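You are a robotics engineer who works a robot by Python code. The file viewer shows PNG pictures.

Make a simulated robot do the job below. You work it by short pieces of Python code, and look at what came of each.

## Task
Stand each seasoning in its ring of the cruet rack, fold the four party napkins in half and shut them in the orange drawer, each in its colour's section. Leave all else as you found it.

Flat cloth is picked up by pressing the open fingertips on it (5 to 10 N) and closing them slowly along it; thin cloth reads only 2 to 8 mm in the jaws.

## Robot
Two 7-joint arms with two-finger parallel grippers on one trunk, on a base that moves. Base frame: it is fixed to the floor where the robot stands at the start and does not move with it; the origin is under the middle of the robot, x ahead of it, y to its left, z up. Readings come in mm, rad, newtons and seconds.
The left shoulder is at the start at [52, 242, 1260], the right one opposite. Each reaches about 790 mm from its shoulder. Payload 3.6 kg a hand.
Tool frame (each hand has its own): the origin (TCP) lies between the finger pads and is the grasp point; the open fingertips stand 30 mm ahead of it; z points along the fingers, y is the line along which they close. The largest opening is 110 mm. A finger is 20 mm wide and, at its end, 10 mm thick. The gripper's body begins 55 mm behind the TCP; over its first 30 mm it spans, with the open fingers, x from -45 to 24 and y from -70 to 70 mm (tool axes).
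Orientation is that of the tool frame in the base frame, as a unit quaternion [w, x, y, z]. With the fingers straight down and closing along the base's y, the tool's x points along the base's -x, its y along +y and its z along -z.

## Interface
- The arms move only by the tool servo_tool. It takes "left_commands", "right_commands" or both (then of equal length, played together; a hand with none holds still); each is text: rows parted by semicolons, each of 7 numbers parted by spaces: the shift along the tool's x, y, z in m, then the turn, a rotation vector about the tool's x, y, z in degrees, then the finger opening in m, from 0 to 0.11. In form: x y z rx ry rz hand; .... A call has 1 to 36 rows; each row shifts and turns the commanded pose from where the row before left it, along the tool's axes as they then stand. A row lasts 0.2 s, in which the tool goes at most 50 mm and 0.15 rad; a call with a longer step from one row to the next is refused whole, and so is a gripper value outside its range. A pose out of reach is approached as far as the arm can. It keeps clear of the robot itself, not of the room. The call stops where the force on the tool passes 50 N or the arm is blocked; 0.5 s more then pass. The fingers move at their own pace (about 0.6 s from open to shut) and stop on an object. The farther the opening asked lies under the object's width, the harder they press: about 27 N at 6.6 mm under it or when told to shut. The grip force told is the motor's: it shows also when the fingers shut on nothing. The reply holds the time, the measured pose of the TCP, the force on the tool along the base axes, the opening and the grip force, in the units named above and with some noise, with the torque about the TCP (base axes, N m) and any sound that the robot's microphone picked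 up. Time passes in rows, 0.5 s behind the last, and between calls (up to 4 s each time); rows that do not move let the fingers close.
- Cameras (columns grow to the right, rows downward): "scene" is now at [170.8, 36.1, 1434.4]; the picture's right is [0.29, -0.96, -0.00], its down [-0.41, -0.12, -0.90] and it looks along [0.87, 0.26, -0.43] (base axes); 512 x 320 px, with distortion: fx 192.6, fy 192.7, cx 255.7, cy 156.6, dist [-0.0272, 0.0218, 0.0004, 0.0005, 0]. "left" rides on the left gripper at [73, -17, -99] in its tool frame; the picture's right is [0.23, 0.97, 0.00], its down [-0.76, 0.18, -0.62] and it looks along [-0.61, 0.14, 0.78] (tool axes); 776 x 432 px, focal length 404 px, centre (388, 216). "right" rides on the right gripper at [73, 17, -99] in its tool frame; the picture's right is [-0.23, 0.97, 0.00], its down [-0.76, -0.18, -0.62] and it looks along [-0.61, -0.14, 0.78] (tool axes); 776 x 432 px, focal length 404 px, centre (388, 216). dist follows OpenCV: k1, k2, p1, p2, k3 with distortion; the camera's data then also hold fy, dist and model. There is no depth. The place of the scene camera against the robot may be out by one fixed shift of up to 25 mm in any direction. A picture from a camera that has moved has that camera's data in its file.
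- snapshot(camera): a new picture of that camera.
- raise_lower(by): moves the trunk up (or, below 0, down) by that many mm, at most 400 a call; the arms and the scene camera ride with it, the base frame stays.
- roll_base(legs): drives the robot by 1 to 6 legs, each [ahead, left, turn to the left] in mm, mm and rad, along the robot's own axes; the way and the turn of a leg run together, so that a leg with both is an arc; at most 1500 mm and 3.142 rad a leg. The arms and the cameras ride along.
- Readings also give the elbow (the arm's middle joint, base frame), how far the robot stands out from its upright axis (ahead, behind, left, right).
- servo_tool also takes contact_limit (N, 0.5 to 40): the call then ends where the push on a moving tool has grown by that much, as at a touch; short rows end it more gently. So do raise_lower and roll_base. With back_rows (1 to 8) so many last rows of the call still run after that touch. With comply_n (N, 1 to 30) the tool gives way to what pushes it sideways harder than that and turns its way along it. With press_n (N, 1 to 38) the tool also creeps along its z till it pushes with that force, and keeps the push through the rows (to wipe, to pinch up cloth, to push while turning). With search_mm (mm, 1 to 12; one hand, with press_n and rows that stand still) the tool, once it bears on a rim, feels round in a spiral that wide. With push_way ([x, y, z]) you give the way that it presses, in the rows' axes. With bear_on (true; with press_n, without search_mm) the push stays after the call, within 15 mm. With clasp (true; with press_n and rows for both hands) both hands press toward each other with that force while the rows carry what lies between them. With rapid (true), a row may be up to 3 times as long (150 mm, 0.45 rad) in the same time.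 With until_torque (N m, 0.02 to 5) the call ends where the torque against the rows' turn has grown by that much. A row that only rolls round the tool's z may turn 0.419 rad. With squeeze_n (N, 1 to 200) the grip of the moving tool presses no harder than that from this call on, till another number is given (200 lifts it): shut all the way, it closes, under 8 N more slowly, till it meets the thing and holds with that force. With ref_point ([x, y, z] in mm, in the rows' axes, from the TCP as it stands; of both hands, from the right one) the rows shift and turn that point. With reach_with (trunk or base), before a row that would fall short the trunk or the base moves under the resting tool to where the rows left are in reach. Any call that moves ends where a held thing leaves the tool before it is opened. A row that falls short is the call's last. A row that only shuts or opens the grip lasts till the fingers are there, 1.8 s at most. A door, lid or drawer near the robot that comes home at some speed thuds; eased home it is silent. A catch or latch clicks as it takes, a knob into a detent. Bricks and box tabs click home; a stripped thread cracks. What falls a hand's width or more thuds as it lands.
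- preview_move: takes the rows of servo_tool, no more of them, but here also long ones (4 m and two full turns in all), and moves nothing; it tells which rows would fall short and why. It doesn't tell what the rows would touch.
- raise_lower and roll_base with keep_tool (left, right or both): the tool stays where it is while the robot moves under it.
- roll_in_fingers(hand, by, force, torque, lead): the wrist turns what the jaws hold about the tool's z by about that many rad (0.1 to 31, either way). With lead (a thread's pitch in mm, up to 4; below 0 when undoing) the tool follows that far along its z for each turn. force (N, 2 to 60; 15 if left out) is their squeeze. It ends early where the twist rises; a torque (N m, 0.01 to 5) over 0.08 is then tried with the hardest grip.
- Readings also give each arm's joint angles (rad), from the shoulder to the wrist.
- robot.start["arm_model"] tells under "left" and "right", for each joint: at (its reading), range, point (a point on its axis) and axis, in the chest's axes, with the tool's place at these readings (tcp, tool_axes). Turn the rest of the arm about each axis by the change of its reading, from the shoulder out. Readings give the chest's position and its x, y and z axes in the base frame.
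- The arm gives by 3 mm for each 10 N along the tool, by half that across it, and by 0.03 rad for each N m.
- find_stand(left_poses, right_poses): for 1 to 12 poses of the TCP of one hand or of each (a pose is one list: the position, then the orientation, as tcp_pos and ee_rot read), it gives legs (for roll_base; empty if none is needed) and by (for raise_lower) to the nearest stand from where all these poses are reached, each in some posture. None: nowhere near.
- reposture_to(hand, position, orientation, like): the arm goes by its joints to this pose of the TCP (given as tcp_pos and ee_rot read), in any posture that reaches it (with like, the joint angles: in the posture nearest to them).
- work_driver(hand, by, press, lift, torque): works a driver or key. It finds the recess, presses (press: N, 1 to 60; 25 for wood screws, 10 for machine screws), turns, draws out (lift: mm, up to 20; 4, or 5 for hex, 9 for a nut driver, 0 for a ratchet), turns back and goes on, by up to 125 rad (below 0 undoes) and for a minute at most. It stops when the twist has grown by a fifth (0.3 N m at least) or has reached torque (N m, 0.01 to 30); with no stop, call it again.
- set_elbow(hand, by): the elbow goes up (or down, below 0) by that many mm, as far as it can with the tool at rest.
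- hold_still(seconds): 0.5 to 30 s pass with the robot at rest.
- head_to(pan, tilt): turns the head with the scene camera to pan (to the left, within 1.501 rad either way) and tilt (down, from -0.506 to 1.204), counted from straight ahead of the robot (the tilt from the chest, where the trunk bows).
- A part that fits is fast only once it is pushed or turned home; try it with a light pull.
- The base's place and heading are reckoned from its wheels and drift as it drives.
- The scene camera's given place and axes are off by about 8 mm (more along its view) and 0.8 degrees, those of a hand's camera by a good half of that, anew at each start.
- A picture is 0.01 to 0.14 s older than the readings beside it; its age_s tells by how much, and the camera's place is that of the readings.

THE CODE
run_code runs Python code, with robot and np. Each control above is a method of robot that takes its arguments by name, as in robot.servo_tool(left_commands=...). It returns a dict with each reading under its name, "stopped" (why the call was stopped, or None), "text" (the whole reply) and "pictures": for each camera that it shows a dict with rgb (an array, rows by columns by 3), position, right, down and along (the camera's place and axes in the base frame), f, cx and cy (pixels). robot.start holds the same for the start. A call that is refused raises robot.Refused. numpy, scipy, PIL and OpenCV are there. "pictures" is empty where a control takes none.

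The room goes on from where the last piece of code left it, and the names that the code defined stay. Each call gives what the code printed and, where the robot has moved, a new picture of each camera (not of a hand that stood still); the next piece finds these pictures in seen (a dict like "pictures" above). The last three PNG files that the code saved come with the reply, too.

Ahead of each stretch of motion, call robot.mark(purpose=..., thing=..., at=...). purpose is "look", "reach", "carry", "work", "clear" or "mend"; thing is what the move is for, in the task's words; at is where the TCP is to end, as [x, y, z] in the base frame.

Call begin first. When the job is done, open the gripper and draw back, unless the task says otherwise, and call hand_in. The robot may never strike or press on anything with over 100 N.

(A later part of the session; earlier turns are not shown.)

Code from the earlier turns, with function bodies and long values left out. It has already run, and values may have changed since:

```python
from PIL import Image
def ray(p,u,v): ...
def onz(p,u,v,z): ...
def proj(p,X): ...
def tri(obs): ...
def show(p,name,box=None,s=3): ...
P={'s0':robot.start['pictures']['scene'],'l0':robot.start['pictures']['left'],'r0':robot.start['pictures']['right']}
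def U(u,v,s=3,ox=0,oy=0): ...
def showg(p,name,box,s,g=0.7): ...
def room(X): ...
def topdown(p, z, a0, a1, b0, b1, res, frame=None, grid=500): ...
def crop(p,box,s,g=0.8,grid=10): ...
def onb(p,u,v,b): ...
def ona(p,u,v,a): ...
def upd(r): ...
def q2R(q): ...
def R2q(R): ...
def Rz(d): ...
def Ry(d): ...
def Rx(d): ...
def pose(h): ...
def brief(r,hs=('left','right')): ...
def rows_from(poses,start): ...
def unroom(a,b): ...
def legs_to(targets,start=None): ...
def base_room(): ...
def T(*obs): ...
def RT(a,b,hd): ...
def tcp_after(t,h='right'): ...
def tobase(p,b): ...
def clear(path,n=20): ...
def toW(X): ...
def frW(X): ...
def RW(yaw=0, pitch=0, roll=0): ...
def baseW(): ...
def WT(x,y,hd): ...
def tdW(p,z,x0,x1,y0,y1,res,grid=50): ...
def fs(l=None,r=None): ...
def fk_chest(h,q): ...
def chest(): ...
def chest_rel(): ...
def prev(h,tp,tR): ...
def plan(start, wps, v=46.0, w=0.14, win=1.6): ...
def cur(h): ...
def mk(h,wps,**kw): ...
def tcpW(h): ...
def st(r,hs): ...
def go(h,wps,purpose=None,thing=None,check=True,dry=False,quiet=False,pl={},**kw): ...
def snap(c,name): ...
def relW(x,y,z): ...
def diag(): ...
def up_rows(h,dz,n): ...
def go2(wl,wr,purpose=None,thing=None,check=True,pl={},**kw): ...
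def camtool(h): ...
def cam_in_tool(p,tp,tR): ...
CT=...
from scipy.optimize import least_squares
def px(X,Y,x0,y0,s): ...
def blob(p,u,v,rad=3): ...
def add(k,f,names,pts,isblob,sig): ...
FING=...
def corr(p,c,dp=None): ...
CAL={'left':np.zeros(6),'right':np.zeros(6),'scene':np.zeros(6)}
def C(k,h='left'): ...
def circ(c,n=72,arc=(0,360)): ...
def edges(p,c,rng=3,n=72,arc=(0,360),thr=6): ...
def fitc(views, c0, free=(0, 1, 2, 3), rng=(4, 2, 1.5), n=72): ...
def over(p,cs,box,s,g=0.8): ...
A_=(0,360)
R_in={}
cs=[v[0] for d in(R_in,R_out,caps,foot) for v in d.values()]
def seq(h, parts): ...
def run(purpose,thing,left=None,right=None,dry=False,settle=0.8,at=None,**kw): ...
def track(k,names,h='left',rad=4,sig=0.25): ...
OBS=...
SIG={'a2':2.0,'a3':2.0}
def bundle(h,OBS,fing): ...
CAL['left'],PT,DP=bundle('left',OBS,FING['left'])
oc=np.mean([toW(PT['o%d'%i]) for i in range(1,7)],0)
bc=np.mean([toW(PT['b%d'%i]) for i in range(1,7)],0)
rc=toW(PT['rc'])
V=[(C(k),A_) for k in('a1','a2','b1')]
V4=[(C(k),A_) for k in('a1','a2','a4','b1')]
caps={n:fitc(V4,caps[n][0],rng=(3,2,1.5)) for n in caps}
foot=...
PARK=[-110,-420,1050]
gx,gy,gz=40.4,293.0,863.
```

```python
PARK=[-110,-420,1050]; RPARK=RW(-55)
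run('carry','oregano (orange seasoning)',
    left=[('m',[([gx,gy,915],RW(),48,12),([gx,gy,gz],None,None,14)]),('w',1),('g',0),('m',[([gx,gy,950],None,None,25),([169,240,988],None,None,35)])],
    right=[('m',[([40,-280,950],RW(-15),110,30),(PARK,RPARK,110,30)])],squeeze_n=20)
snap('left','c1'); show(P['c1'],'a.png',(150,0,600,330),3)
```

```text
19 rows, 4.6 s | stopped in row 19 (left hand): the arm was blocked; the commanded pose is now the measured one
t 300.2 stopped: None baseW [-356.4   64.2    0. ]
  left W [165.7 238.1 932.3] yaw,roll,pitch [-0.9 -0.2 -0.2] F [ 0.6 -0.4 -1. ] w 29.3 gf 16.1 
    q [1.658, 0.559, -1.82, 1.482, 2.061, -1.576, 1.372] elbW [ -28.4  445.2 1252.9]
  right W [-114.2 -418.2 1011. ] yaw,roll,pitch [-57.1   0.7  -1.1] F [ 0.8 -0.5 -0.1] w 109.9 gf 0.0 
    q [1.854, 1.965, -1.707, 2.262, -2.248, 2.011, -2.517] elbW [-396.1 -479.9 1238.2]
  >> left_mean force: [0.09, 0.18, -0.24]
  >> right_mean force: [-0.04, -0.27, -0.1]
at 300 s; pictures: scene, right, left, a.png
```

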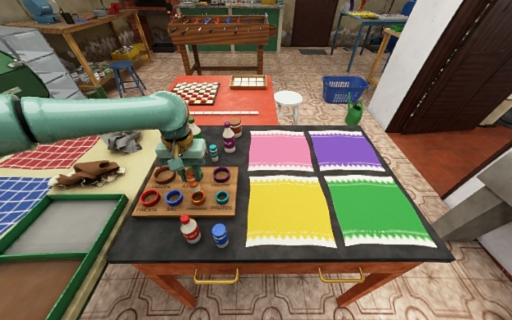

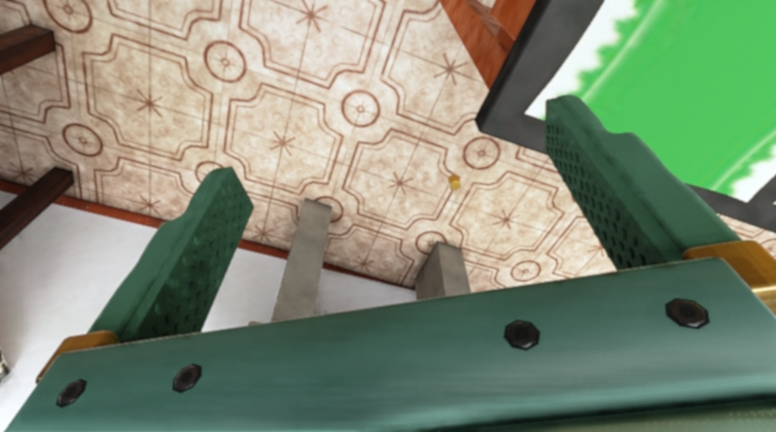

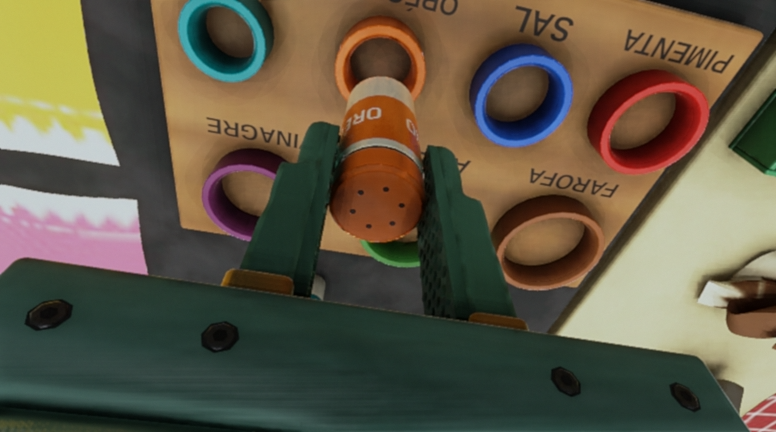

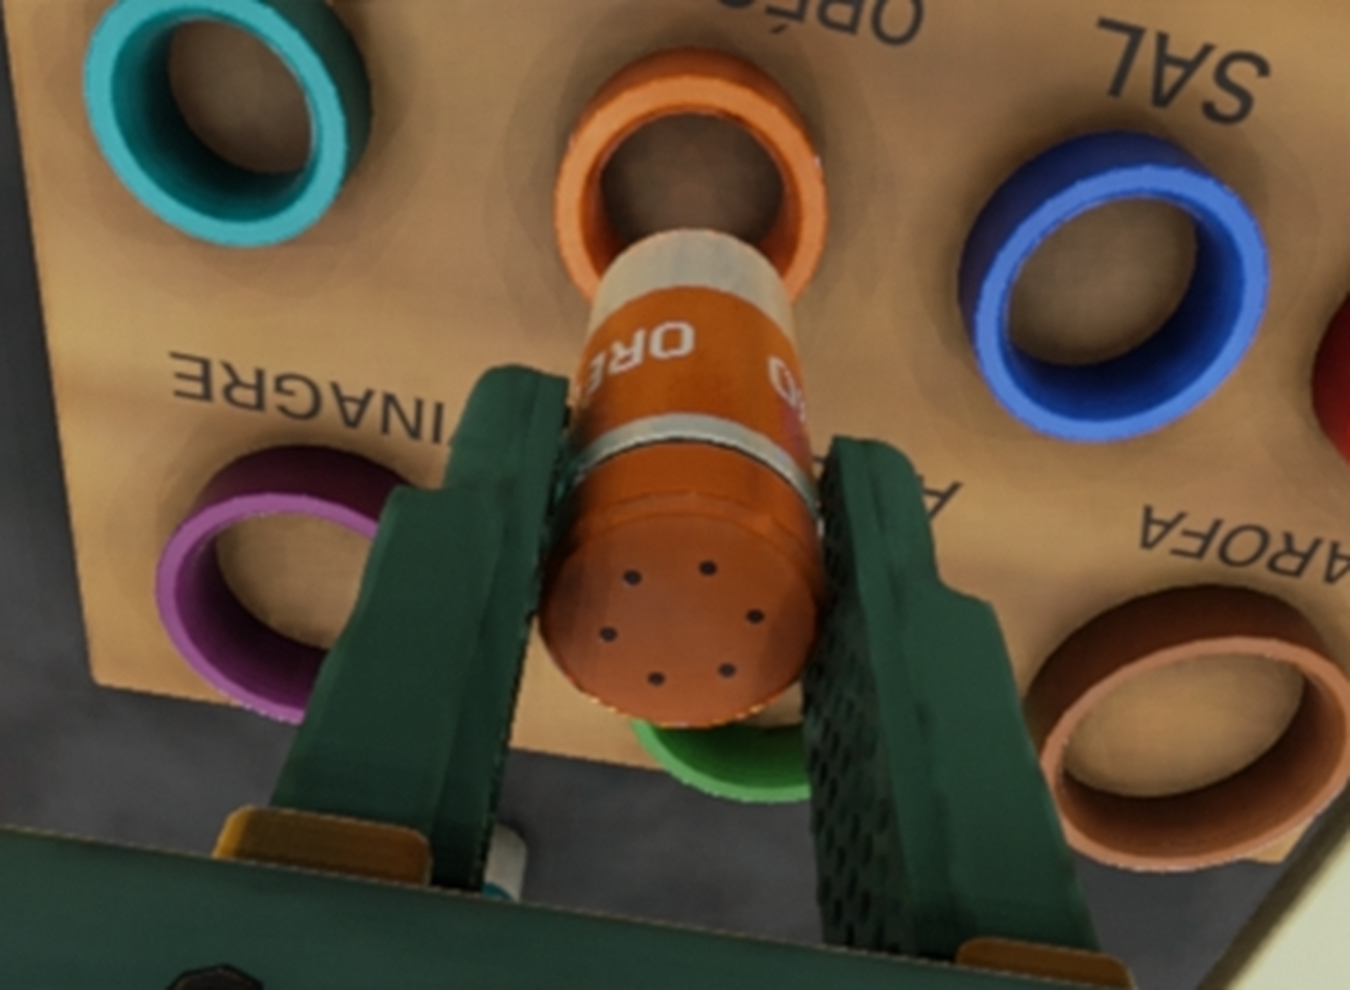

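```python
snap('scene','sc1')
V=[(C(k),A_) for k in('a1','b1','c1')]
for n in('teal','blue'):
    c=fitc([(C('c1'),A_)],R_in[n][0],free=(0,1),rng=(6,3,1.5)); print(n,'c1 only',c); print(n,fitc(V,(c[0]+R_in[n][0])/2,rng=(4,3,2,1.5)))
print('red',fitc([(C('c1'),A_)],R_in['red'][0],free=(0,1),rng=(6,3,1.5)),fitc([(C('c1'),A_),(C('a1'),(100,260))],R_in['red'][0],rng=(5,3,1.5)))
print('orange',fitc([(C('c1'),(60,300))],R_in['orange'][0],free=(0,1),rng=(5,3,1.5)),fitc([(C('c1'),(60,300)),(C('a1'),A_)],R_in['orange'][0],rng=(5,3,1.5)))
t=tcpW('left'); print('tcp',t)
print('cap',fitc([(C('c1'),(-100,100))],[t[0],t[1],t[2]+0.8,15],free=(0,1,2),rng=(5,3,1.5)))
hs=[blob(P['c1'],*px(*c,150,0,3),4) for c in [(632,577),(708,568),(755,616),(727,670),(656,679),(608,634)]]
for z in (t[2],t[2]+2,t[2]+4):
    X=np.array([toW(onz(C('c1'),*h_,z)) for h_ in hs]); print(z,X.mean(0),np.linalg.norm(X-X.mean(0),axis=1).mean().round(2))
X=np.array([toW(PT['o%d'%i]) for i in range(1,7)]); print(np.linalg.norm(X-X.mean(0),axis=1).mean())
print('foot',fitc([(C('c1'),(110,250))],[t[0],t[1],t[2]-71,15],free=(0,1),rng=(5,3,1.5),n=40))
```

```text
teal c1 only (array([161.2, 162.4, 827. ,  15.5]), 0.66, 70)
teal (array([161.2, 162.5, 826.8,  15.6]), 0.25, 211)
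blue c1 only (array([159.9, 314.1, 828.6,  20.4]), 0.27, 72)
blue (array([159.8, 313.8, 828.2,  20.7]), 0.25, 198)
red (array([158.5, 388.4, 830.4,  22.9]), 0.28, 70) (array([158.9, 389. , 829.4,  23.3]), 0.22, 141)
orange (array([160.3, 238.1, 827. ,  18. ]), 0.26, 70) (array([160.5, 238.2, 827.6,  18.2]), 0.18, 130)
tcp [165.7 238.1 932.3]
cap (array([175.2, 238.8, 926.6,  15. ]), 0.25, 29)
932.3 [165.  238.4 932.3] 7.35
934.3 [163.6 238.1 934.3] 7.19
936.3 [162.1 237.8 936.3] 7.04
7.4805023860273705
foot (array([165.1, 239.2, 861.3,  15. ]), 0.22, 40)
at 300 s; pictures: none, as the robot has not moved
```

```python
px_,py_,pz=161.1,237.1,879.
run('carry','oregano into its orange ring',at=[px_,py_,pz],
    left=[('m',[([px_,py_,912],RW(),0,8),([px_,py_,pz],None,None,8)]),('w',1),('g',46),('m',[([px_,py_,950],None,None,25),([44,151,985],None,56,35)])])
snap('left','b2'); snap('scene','sb2'); show(P['b2'],'a.png',None,2); show(P['sb2'],'b.png',(120,110,280,260),6)
print(fitc([(C('b2'),A_)],caps['blue'][0],free=(0,1)),caps['blue'])
```

```text
20 rows, 5.1 s | stopped in row 20 (left hand): the arm was blocked; the commanded pose is now the measured one
t 306.1 stopped: None baseW [-356.4   64.2    0. ]
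  left W [ 38.  152.  930.3] yaw,roll,pitch [ 0.1  0.3 -1.1] F [-0.6 -0.4 -0.5] w 55.7 gf 0.0 
    q [1.721, 0.476, -1.906, 1.944, 1.969, -1.513, 1.909] elbW [ -12.8  420.8 1267.6]
  right W [-117.9 -418.9  972.3] yaw,roll,pitch [-58.8   0.9  -1.3] F [-0.6 -0.  -0.2] w 109.9 gf 0.0 
    q [1.834, 1.981, -1.838, 2.262, -2.25, 1.845, -2.412] elbW [-408.1 -479.  1234.4]
  >> left_mean force: [0.08, 0.03, -0.1]
  >> right_mean force: [-0.12, -0.03, 0.18]
(array([ 36.3, 148.7, 862.4,  17.4]), 0.23, 69) (array([ 35. , 149.3, 862.4,  17.4]), 0.22, 203)
at 306 s; pictures: scene, right, left, a.png, b.png
```

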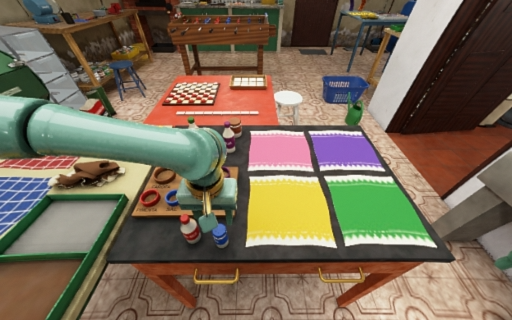

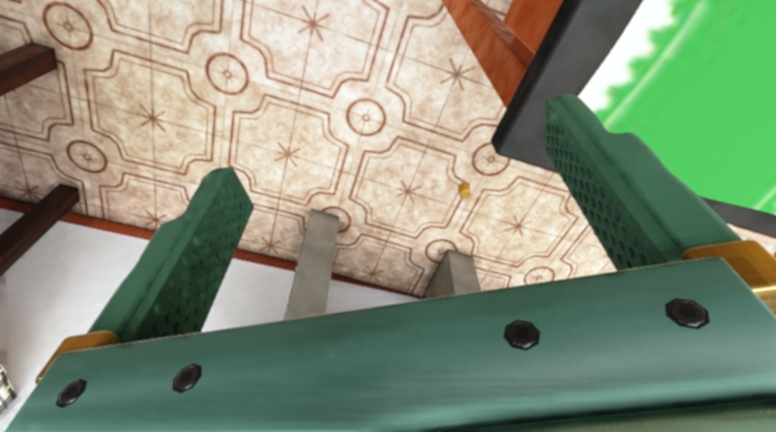

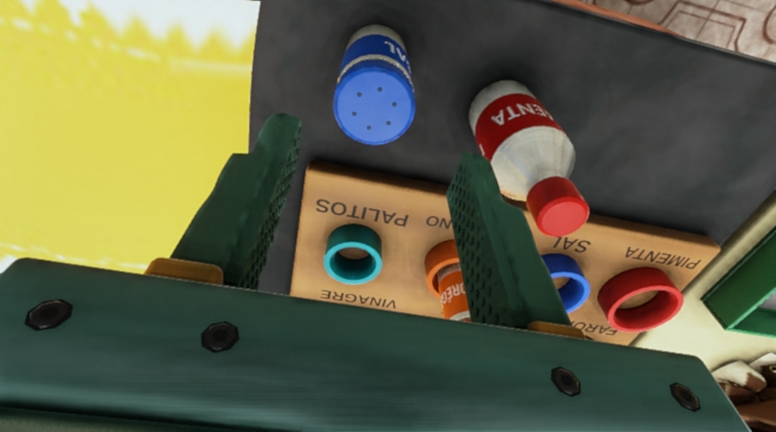

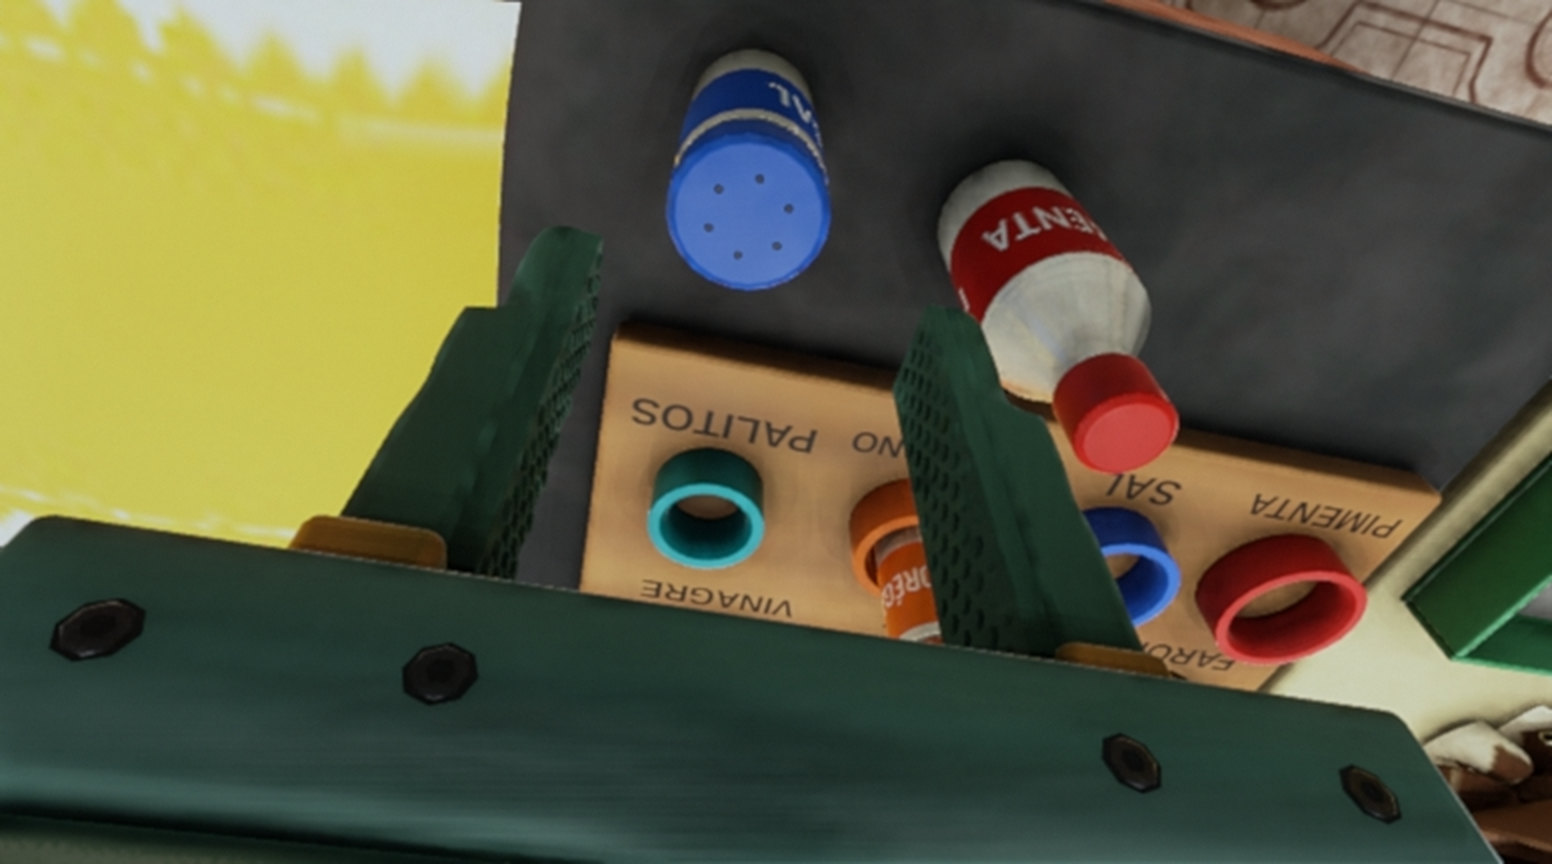

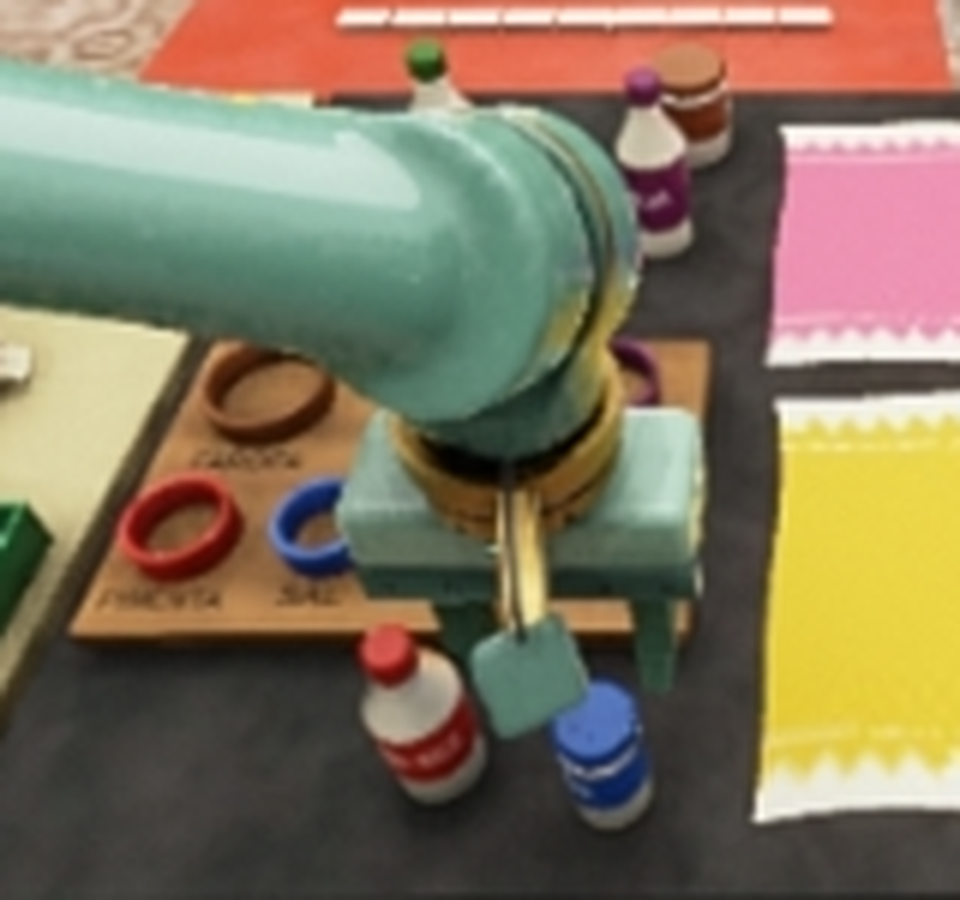

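```python
gx,gy,gz=36.3,148.9,862.
run('carry','salt (blue seasoning)',
    left=[('m',[([gx,gy,912],RW(),54,12),([gx,gy,gz],None,None,14)]),('w',1),('g',0),('m',[([gx,gy,965],None,None,28),([90,200,995],None,None,35),([164,315,990],None,None,35)])],squeeze_n=20)
snap('left','c2')
def held(k,ring,zfoot_off,rb,arc=(60,300)):
    t=tcpW('left'); cam=C(k)
    rg=fitc([(cam,arc)],ring,free=(0,1),rng=(5,3,1.5)); ft=fitc([(cam,(arc[0]+50,arc[1]-50))],[t[0],t[1],t[2]-zfoot_off,rb],free=(0,1),rng=(6,3,1.5),n=40)
    print('tcp',t,'ring',rg,'foot',ft); tgt=rg[0][:2]-(ft[0][:2]-t[:2]); print('target',tgt)
    Image.fromarray(over(cam,[rg[0],ft[0]],np.array((200,0,560,260)),4)).save('a.png'); return tgt
tgt=held('c2',[159.8,313.8,828,20.6],70.5,17.5)
```

```text
21 rows, 5.9 s | stopped in row 21 (left hand): the arm was blocked; the commanded pose is now the measured one
t 312.8 stopped: None baseW [-356.4   64.2    0. ]
  left W [160.9 314.3 934.2] yaw,roll,pitch [-0.4  0.   0.3] F [ 0.1  0.6 -0.7] w 34.7 gf 16.0 
    q [1.663, 0.75, -1.815, 1.546, 2.042, -1.578, 1.258] elbW [ -58.4  492.1 1252.2]
  right W [-121.7 -421.1  933. ] yaw,roll,pitch [-60.2   0.9  -1.2] F [0.8 0.7 0.5] w 109.9 gf 0.2 
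    q [1.817, 1.972, -1.969, 2.232, -2.26, 1.679, -2.318] elbW [-401.8 -478.7 1232.7]
  >> left_mean force: [0.18, 0.03, -0.85]
  >> right_mean force: [0.3, -0.1, 0.3]
tcp [160.9 314.3 934.2] ring (array([160.6, 313.4, 828. ,  20.6]), 0.25, 65) foot (array([158.1, 314.9, 863.7,  17.5]), 0.24, 40)
target [163.4 312.8]
at 313 s; pictures: scene, right, left, a.png
```

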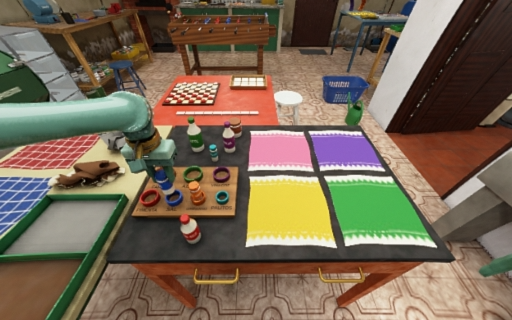

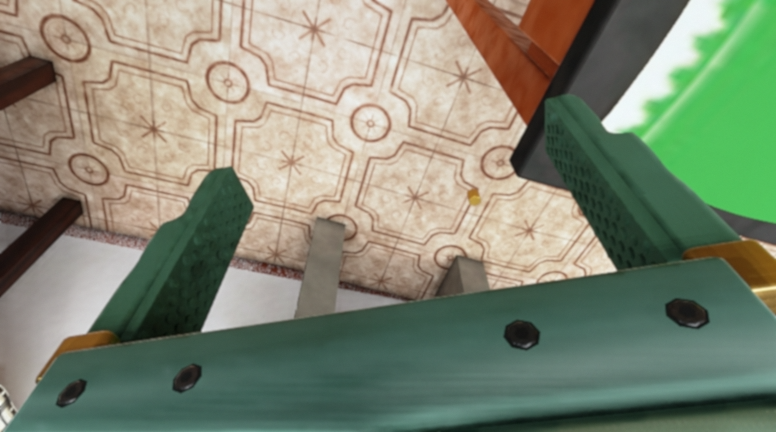

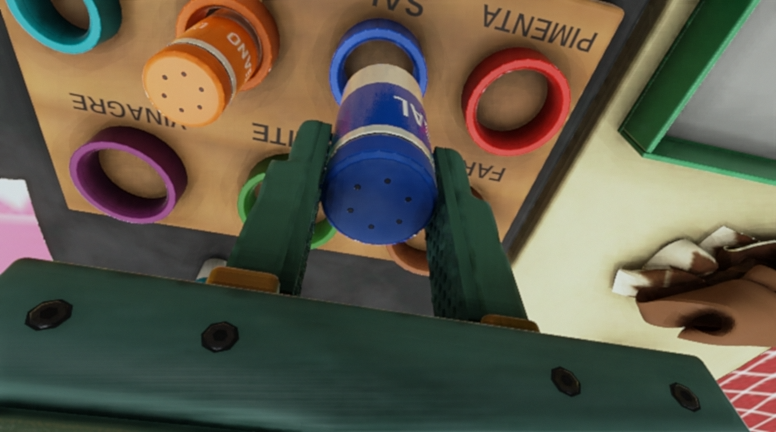

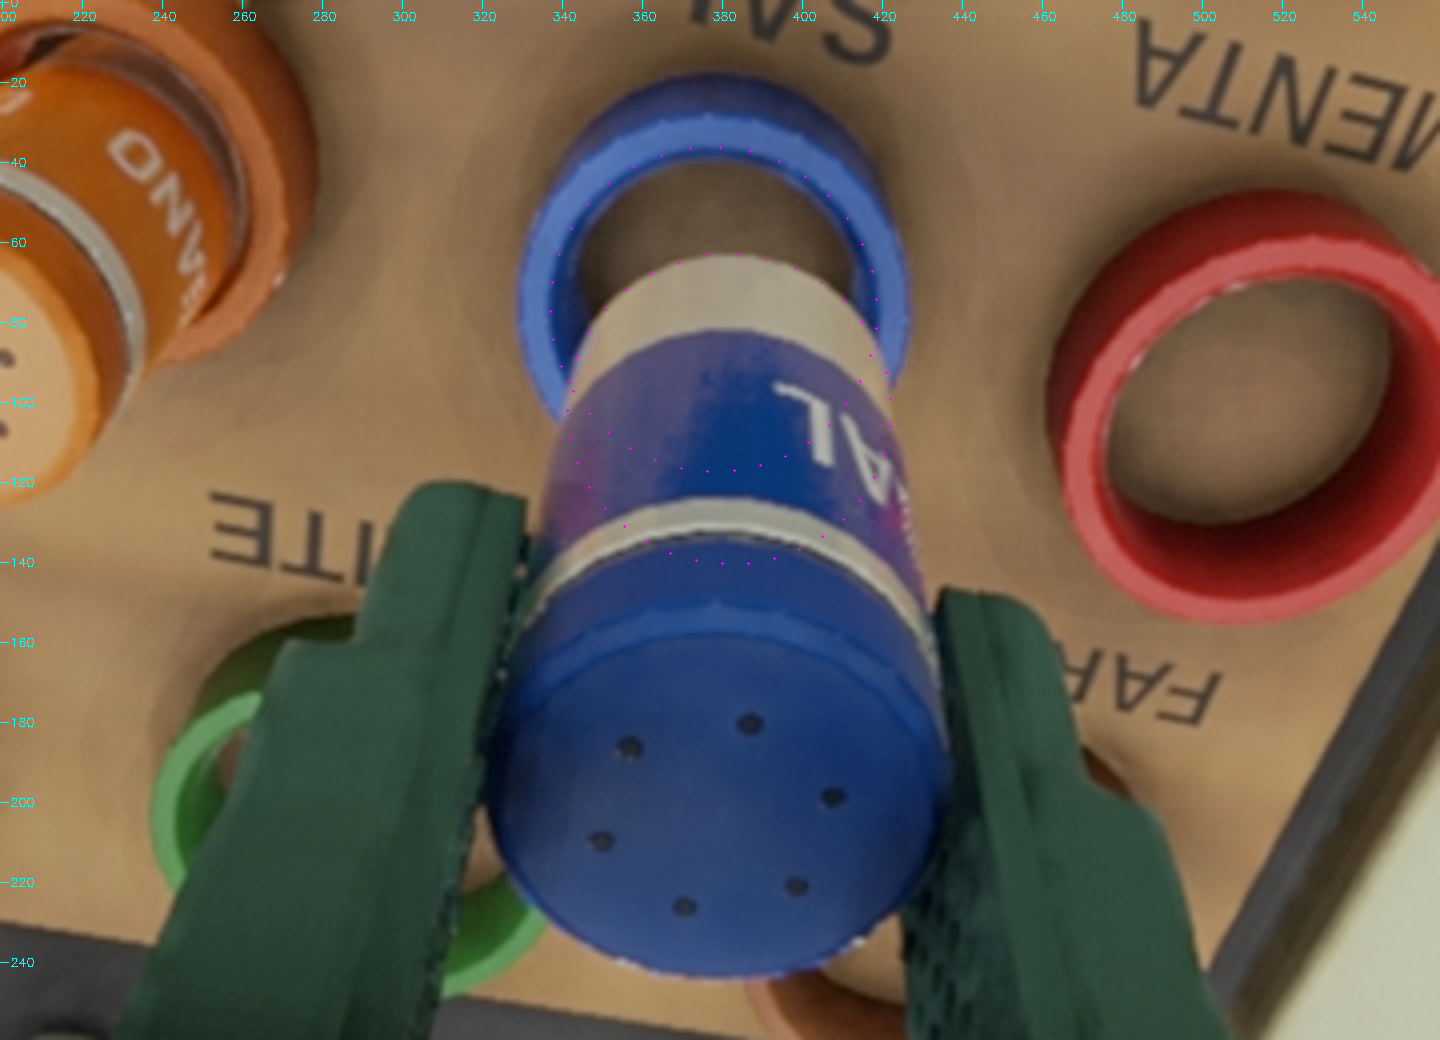

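```python
t=tcpW('left')
hs=[blob(P['c2'],*px(*c,200,0,4),5) for c in [(629,748),(750,724),(833,797),(796,886),(685,907),(601,842)]]
for z in (t[2]-2,t[2],t[2]+2,t[2]+4):
    X=np.array([toW(onz(C('c2'),*h_,z)) for h_ in hs]); print(z,X.mean(0),np.linalg.norm(X-X.mean(0),axis=1).mean().round(2))
X=np.array([toW(PT['b%d'%i]) for i in range(1,7)]); print(np.linalg.norm(X-X.mean(0),axis=1).mean())
print('oregano cap',fitc([(C('c2'),A_)],[160.5,238,879,15],free=(0,1,2),rng=(6,3,1.5)))
```

```text
932.2 [161.  314.7 932.2] 9.08
934.2 [159.5 314.4 934.2] 8.9
936.2 [158.1 314.1 936.2] 8.71
938.2 [156.6 313.8 938.2] 8.53
8.776927993186485
oregano cap (array([163.7, 238.2, 878.8,  15. ]), 0.18, 68)
at 313 s; pictures: none, as the robot has not moved
```

```python
px_,py_,pz=162.3,313.0,877.5
run('carry','salt into its blue ring',at=[px_,py_,pz],
    left=[('m',[([px_,py_,912],RW(),0,8),([px_,py_,pz],None,None,8)]),('w',1),('g',50),('m',[([px_,py_,955],None,None,25),([55,233,1005],None,62,35)])])
snap('left','b3'); show(P['b3'],'a.png',None,2)
print(fitc([(C('b3'),A_)],caps['red'][0],free=(0,1)),caps['red'])
print(fitc([(C('b3'),A_),(C('b2'),A_),(C('b1'),A_)],caps['red'][0]))
```

```text
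20 rows, 5.3 s | stopped in row 20 (left hand): the arm was blocked; the commanded pose is now the measured one
t 318.9 stopped: None baseW [-356.4   64.2    0. ]
  left W [ 44.7 232.4 951.5] yaw,roll,pitch [ 0.1 -0.2 -1.3] F [-1.1 -0.1  0.4] w 62.3 gf 0.1 
    q [1.747, 0.744, -1.874, 2.032, 2.007, -1.581, 1.754] elbW [ -54.3  492.3 1272.1]
  right W [-120.9 -424.2  894.1] yaw,roll,pitch [-61.7   0.5  -0.8] F [-0.   0.8 -0.2] w 109.9 gf 0.0 
    q [1.803, 1.939, -2.1, 2.182, -2.272, 1.511, -2.217] elbW [-395.2 -481.7 1232.9]
  >> left_mean force: [-0.22, 0.07, 0.1]
  >> right_mean force: [0.05, 0.15, 0.03]
(array([ 48.2, 231.4, 898.5,  10.3]), 0.47, 68) (array([ 48.5, 231.1, 898.5,  10.3]), 0.45, 277)
(array([ 48.4, 231.1, 898.2,  10.2]), 0.5, 183)
at 319 s; pictures: scene, right, left, a.png
```

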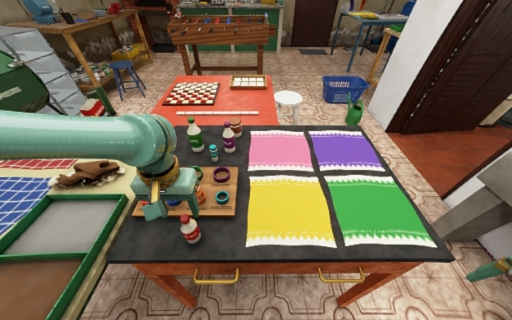

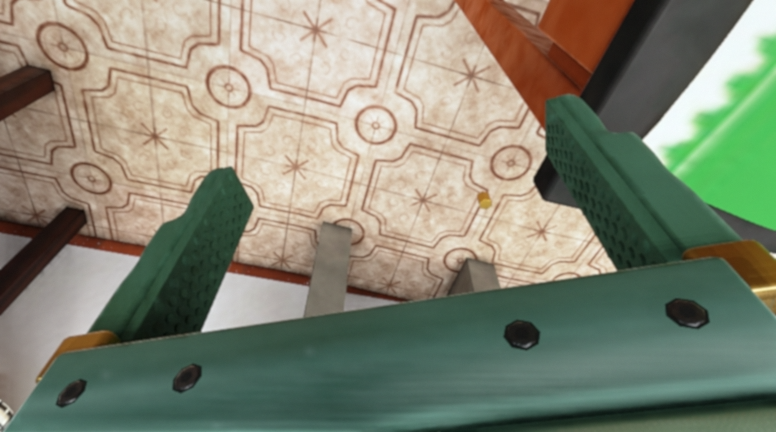

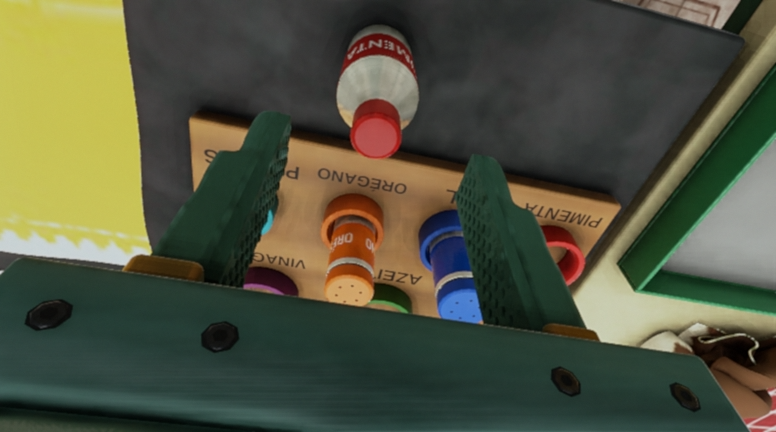

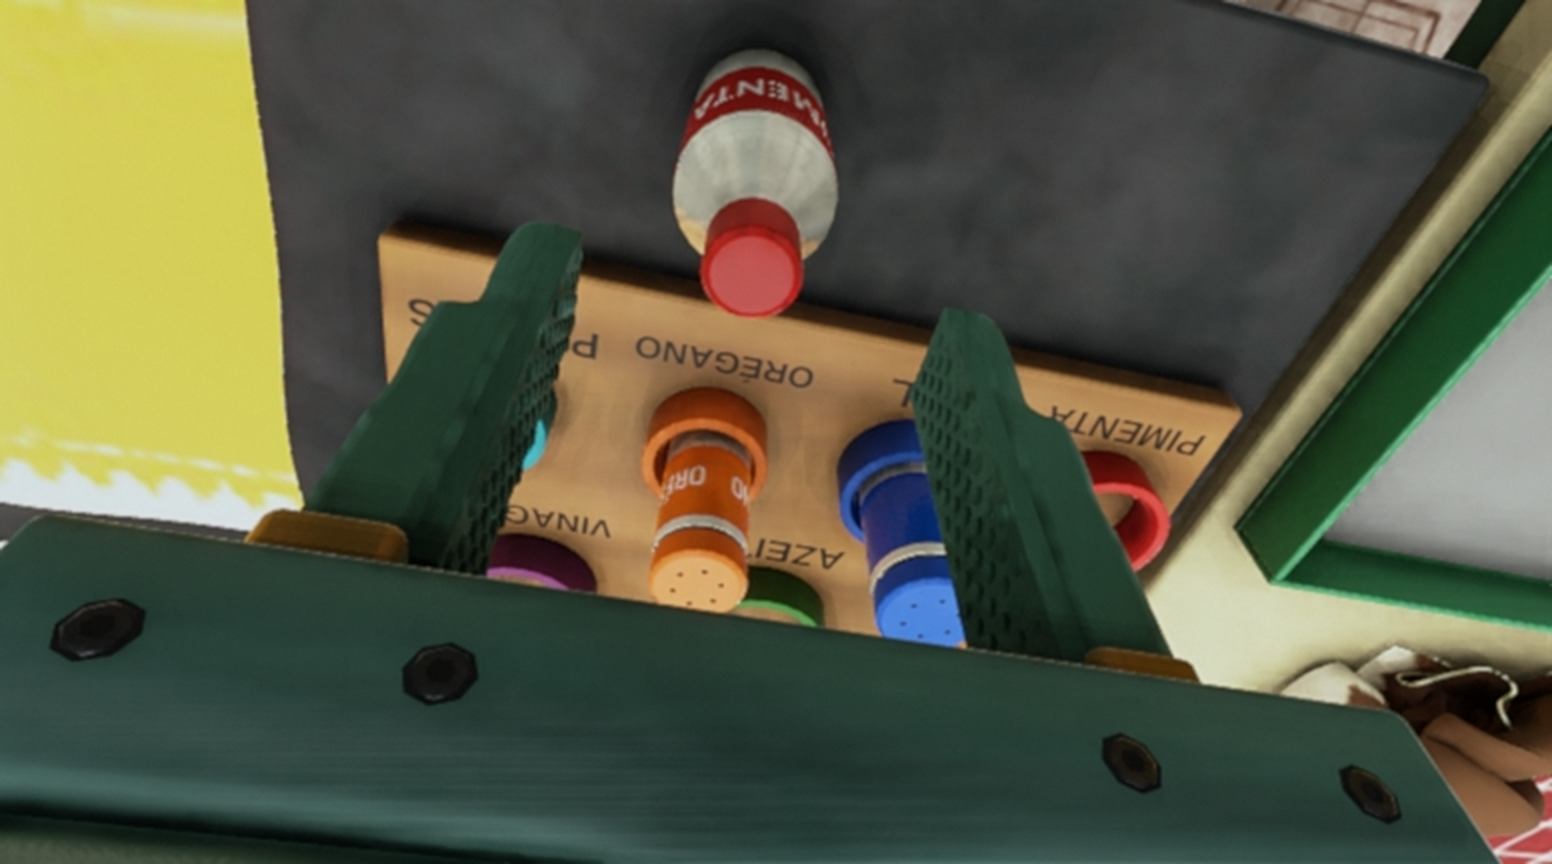

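```python
print('oregano',fitc([(C('c2'),A_),(C('b3'),A_)],[162,238,879,15]))
print('salt',fitc([(C('b3'),(170,340))],[161,313,878,17.4],free=(0,1)))
gx,gy,gz=47.8,231.2,865.
run('carry','pepper sauce (red seasoning)',
    left=[('m',[([gx,gy,932],RW(),60,12),([gx,gy,gz],None,None,16)]),('w',1),('g',0),('m',[([gx,gy,960],None,None,28),([90,330,995],None,None,35),([162,390,993],None,None,35)])],squeeze_n=20)
snap('left','c3')
tgt=held('c3',[158.7,388.7,829,23.1],73.7,20)
```

```text
oregano (array([160.5, 239.3, 881.2,  15. ]), 0.33, 89)
salt (array([161.7, 315.1, 878. ,  17.4]), 0.06, 66)
21 rows, 5.9 s | stopped in row 21 (left hand): the arm was blocked; the commanded pose is now the measured one
t 325.6 stopped: None baseW [-356.4   64.2    0. ]
  left W [159.1 390.8 936.9] yaw,roll,pitch [-0.4 -0.3  0. ] F [ 0.1 -0.4 -1.6] w 39.7 gf 15.9 
    q [1.639, 0.899, -1.775, 1.504, 2.054, -1.607, 1.08] elbW [ -89.8  529.3 1252.7]
  right W [-121.3 -430.3  856. ] yaw,roll,pitch [-63.3   0.   -0. ] F [0.8 0.5 0.4] w 109.9 gf 0.0 
    q [1.796, 1.878, -2.234, 2.108, -2.281, 1.346, -2.103] elbW [-378.2 -482.8 1230.4]
  >> left_mean force: [0.12, 0.19, -0.91]
  >> right_mean force: [-0.29, -0.01, -0.06]
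tcp [159.1 390.8 936.9] ring (array([160. , 389.7, 829. ,  23.1]), 0.02, 64) foot (array([159.2, 391.2, 863.2,  20. ]), 0.21, 40)
target [159.9 389.4]
at 326 s; pictures: scene, right, left, a.png
```

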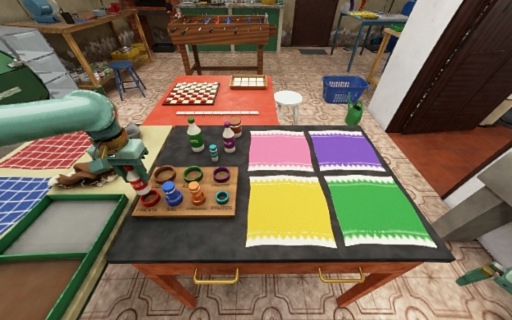

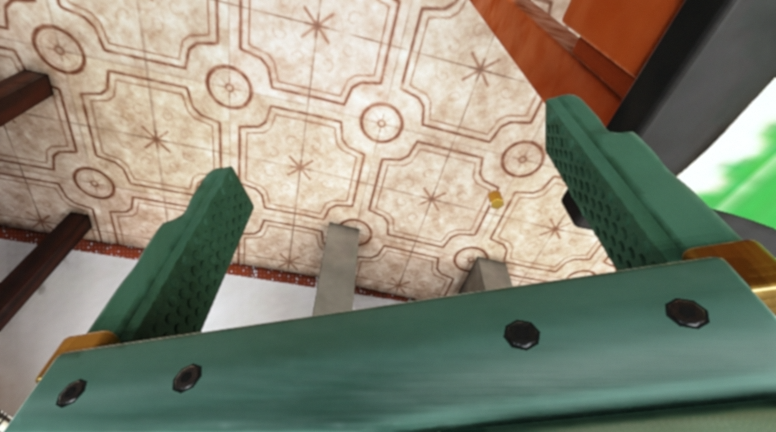

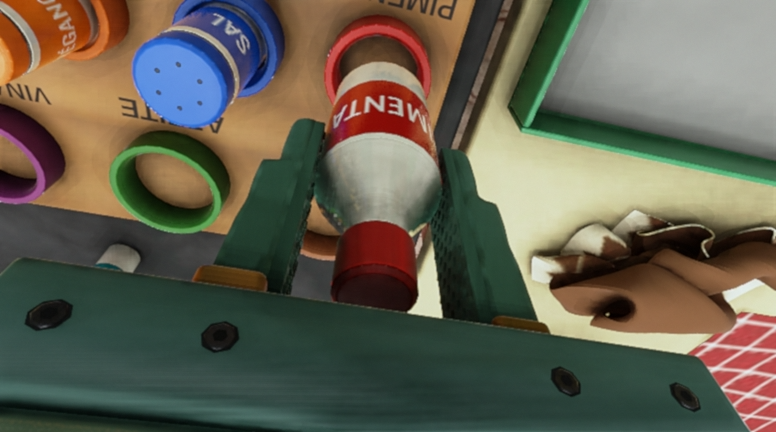

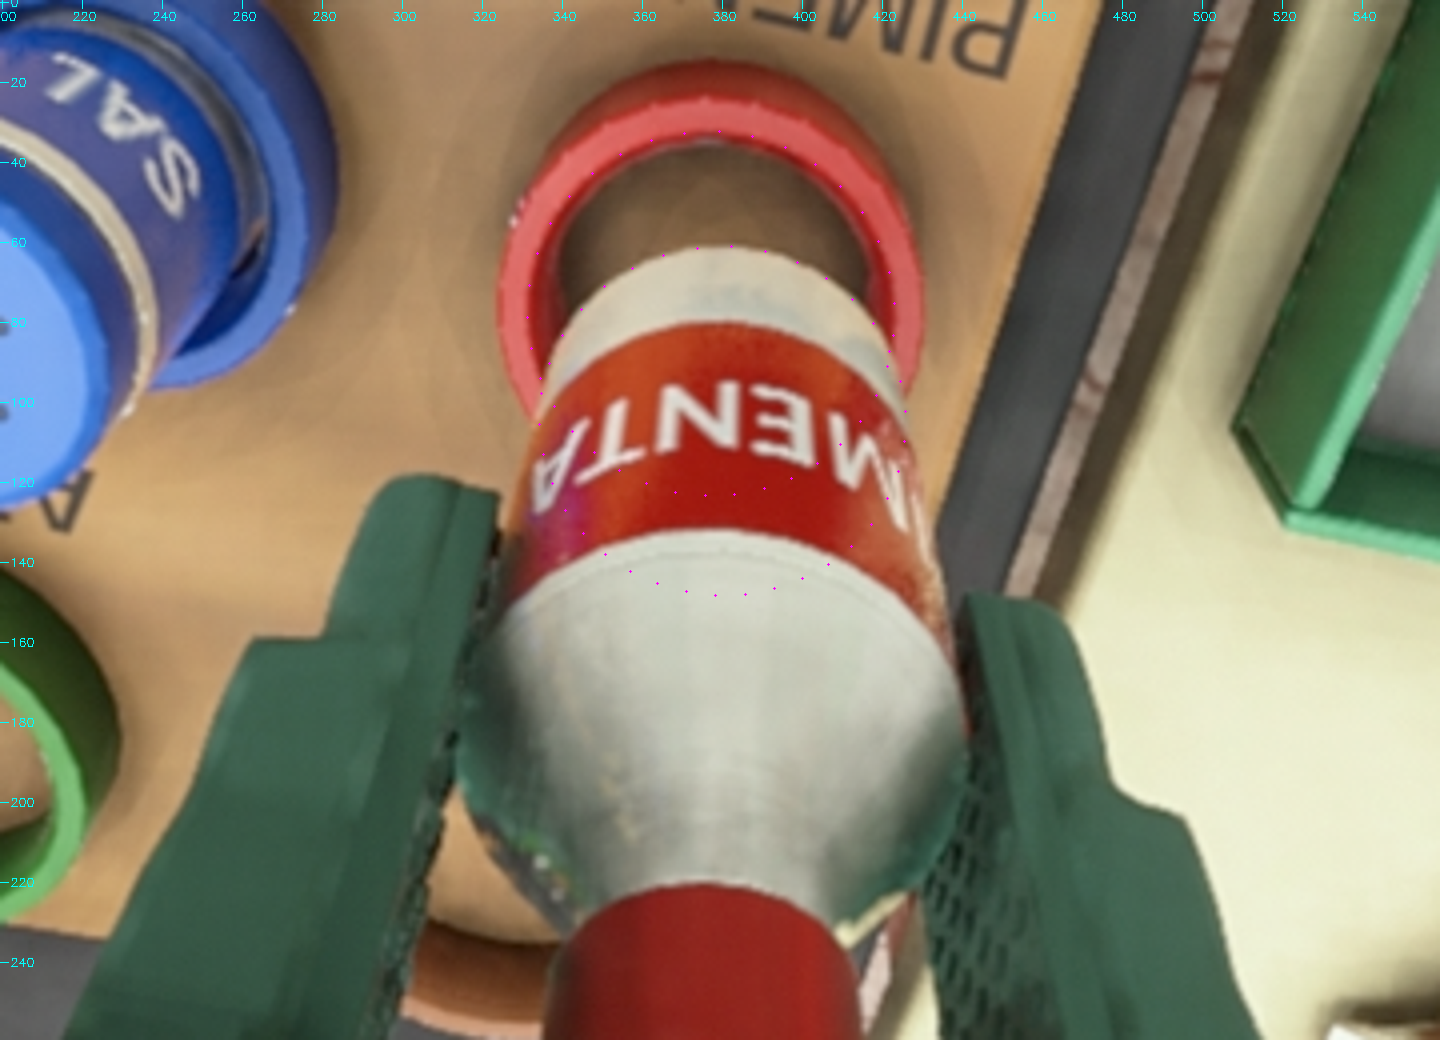

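```python
px_,py_,pz=159.5,389.0,880.5
run('carry','pepper sauce into its red ring',at=[px_,py_,pz],
    left=[('m',[([px_,py_,914],RW(),0,8),([px_,py_,pz],None,None,8)]),('w',1),('g',54),('m',[([px_,py_,975],None,None,25),([225,270,1080],RW(0,14),90,35)])])
snap('left','d1'); snap('scene','sd1'); show(P['d1'],'a.png',None,2); show(P['sd1'],'b.png',(120,100,280,260),6)
```

```text
22 rows, 5.7 s | stopped in row 22 (left hand): the arm was blocked; the commanded pose is now the measured one
t 332.1 stopped: None baseW [-356.4   64.2    0. ]
  left W [ 223.   268.  1024.6] yaw,roll,pitch [-0.2  0.2 14.3] F [-0.8 -0.1 -0.2] w 90.5 gf 0.0 
    q [1.785, 0.634, -1.735, 1.487, 1.957, -1.583, 1.339] elbW [ -39.9  463.7 1286.8]
  right W [-119.8 -439.6  818.2] yaw,roll,pitch [-65.3  -0.8   0.8] F [0.2 0.4 0.1] w 109.9 gf 0.1 
    q [1.794, 1.791, -2.358, 2.016, -2.264, 1.19, -1.984] elbW [-355.1 -491.7 1229.3]
  >> left_mean force: [0.3, 0.1, -0.03]
  >> right_mean force: [0.11, -0.16, 0.05]
at 332 s; pictures: scene, right, left, a.png, b.png
```

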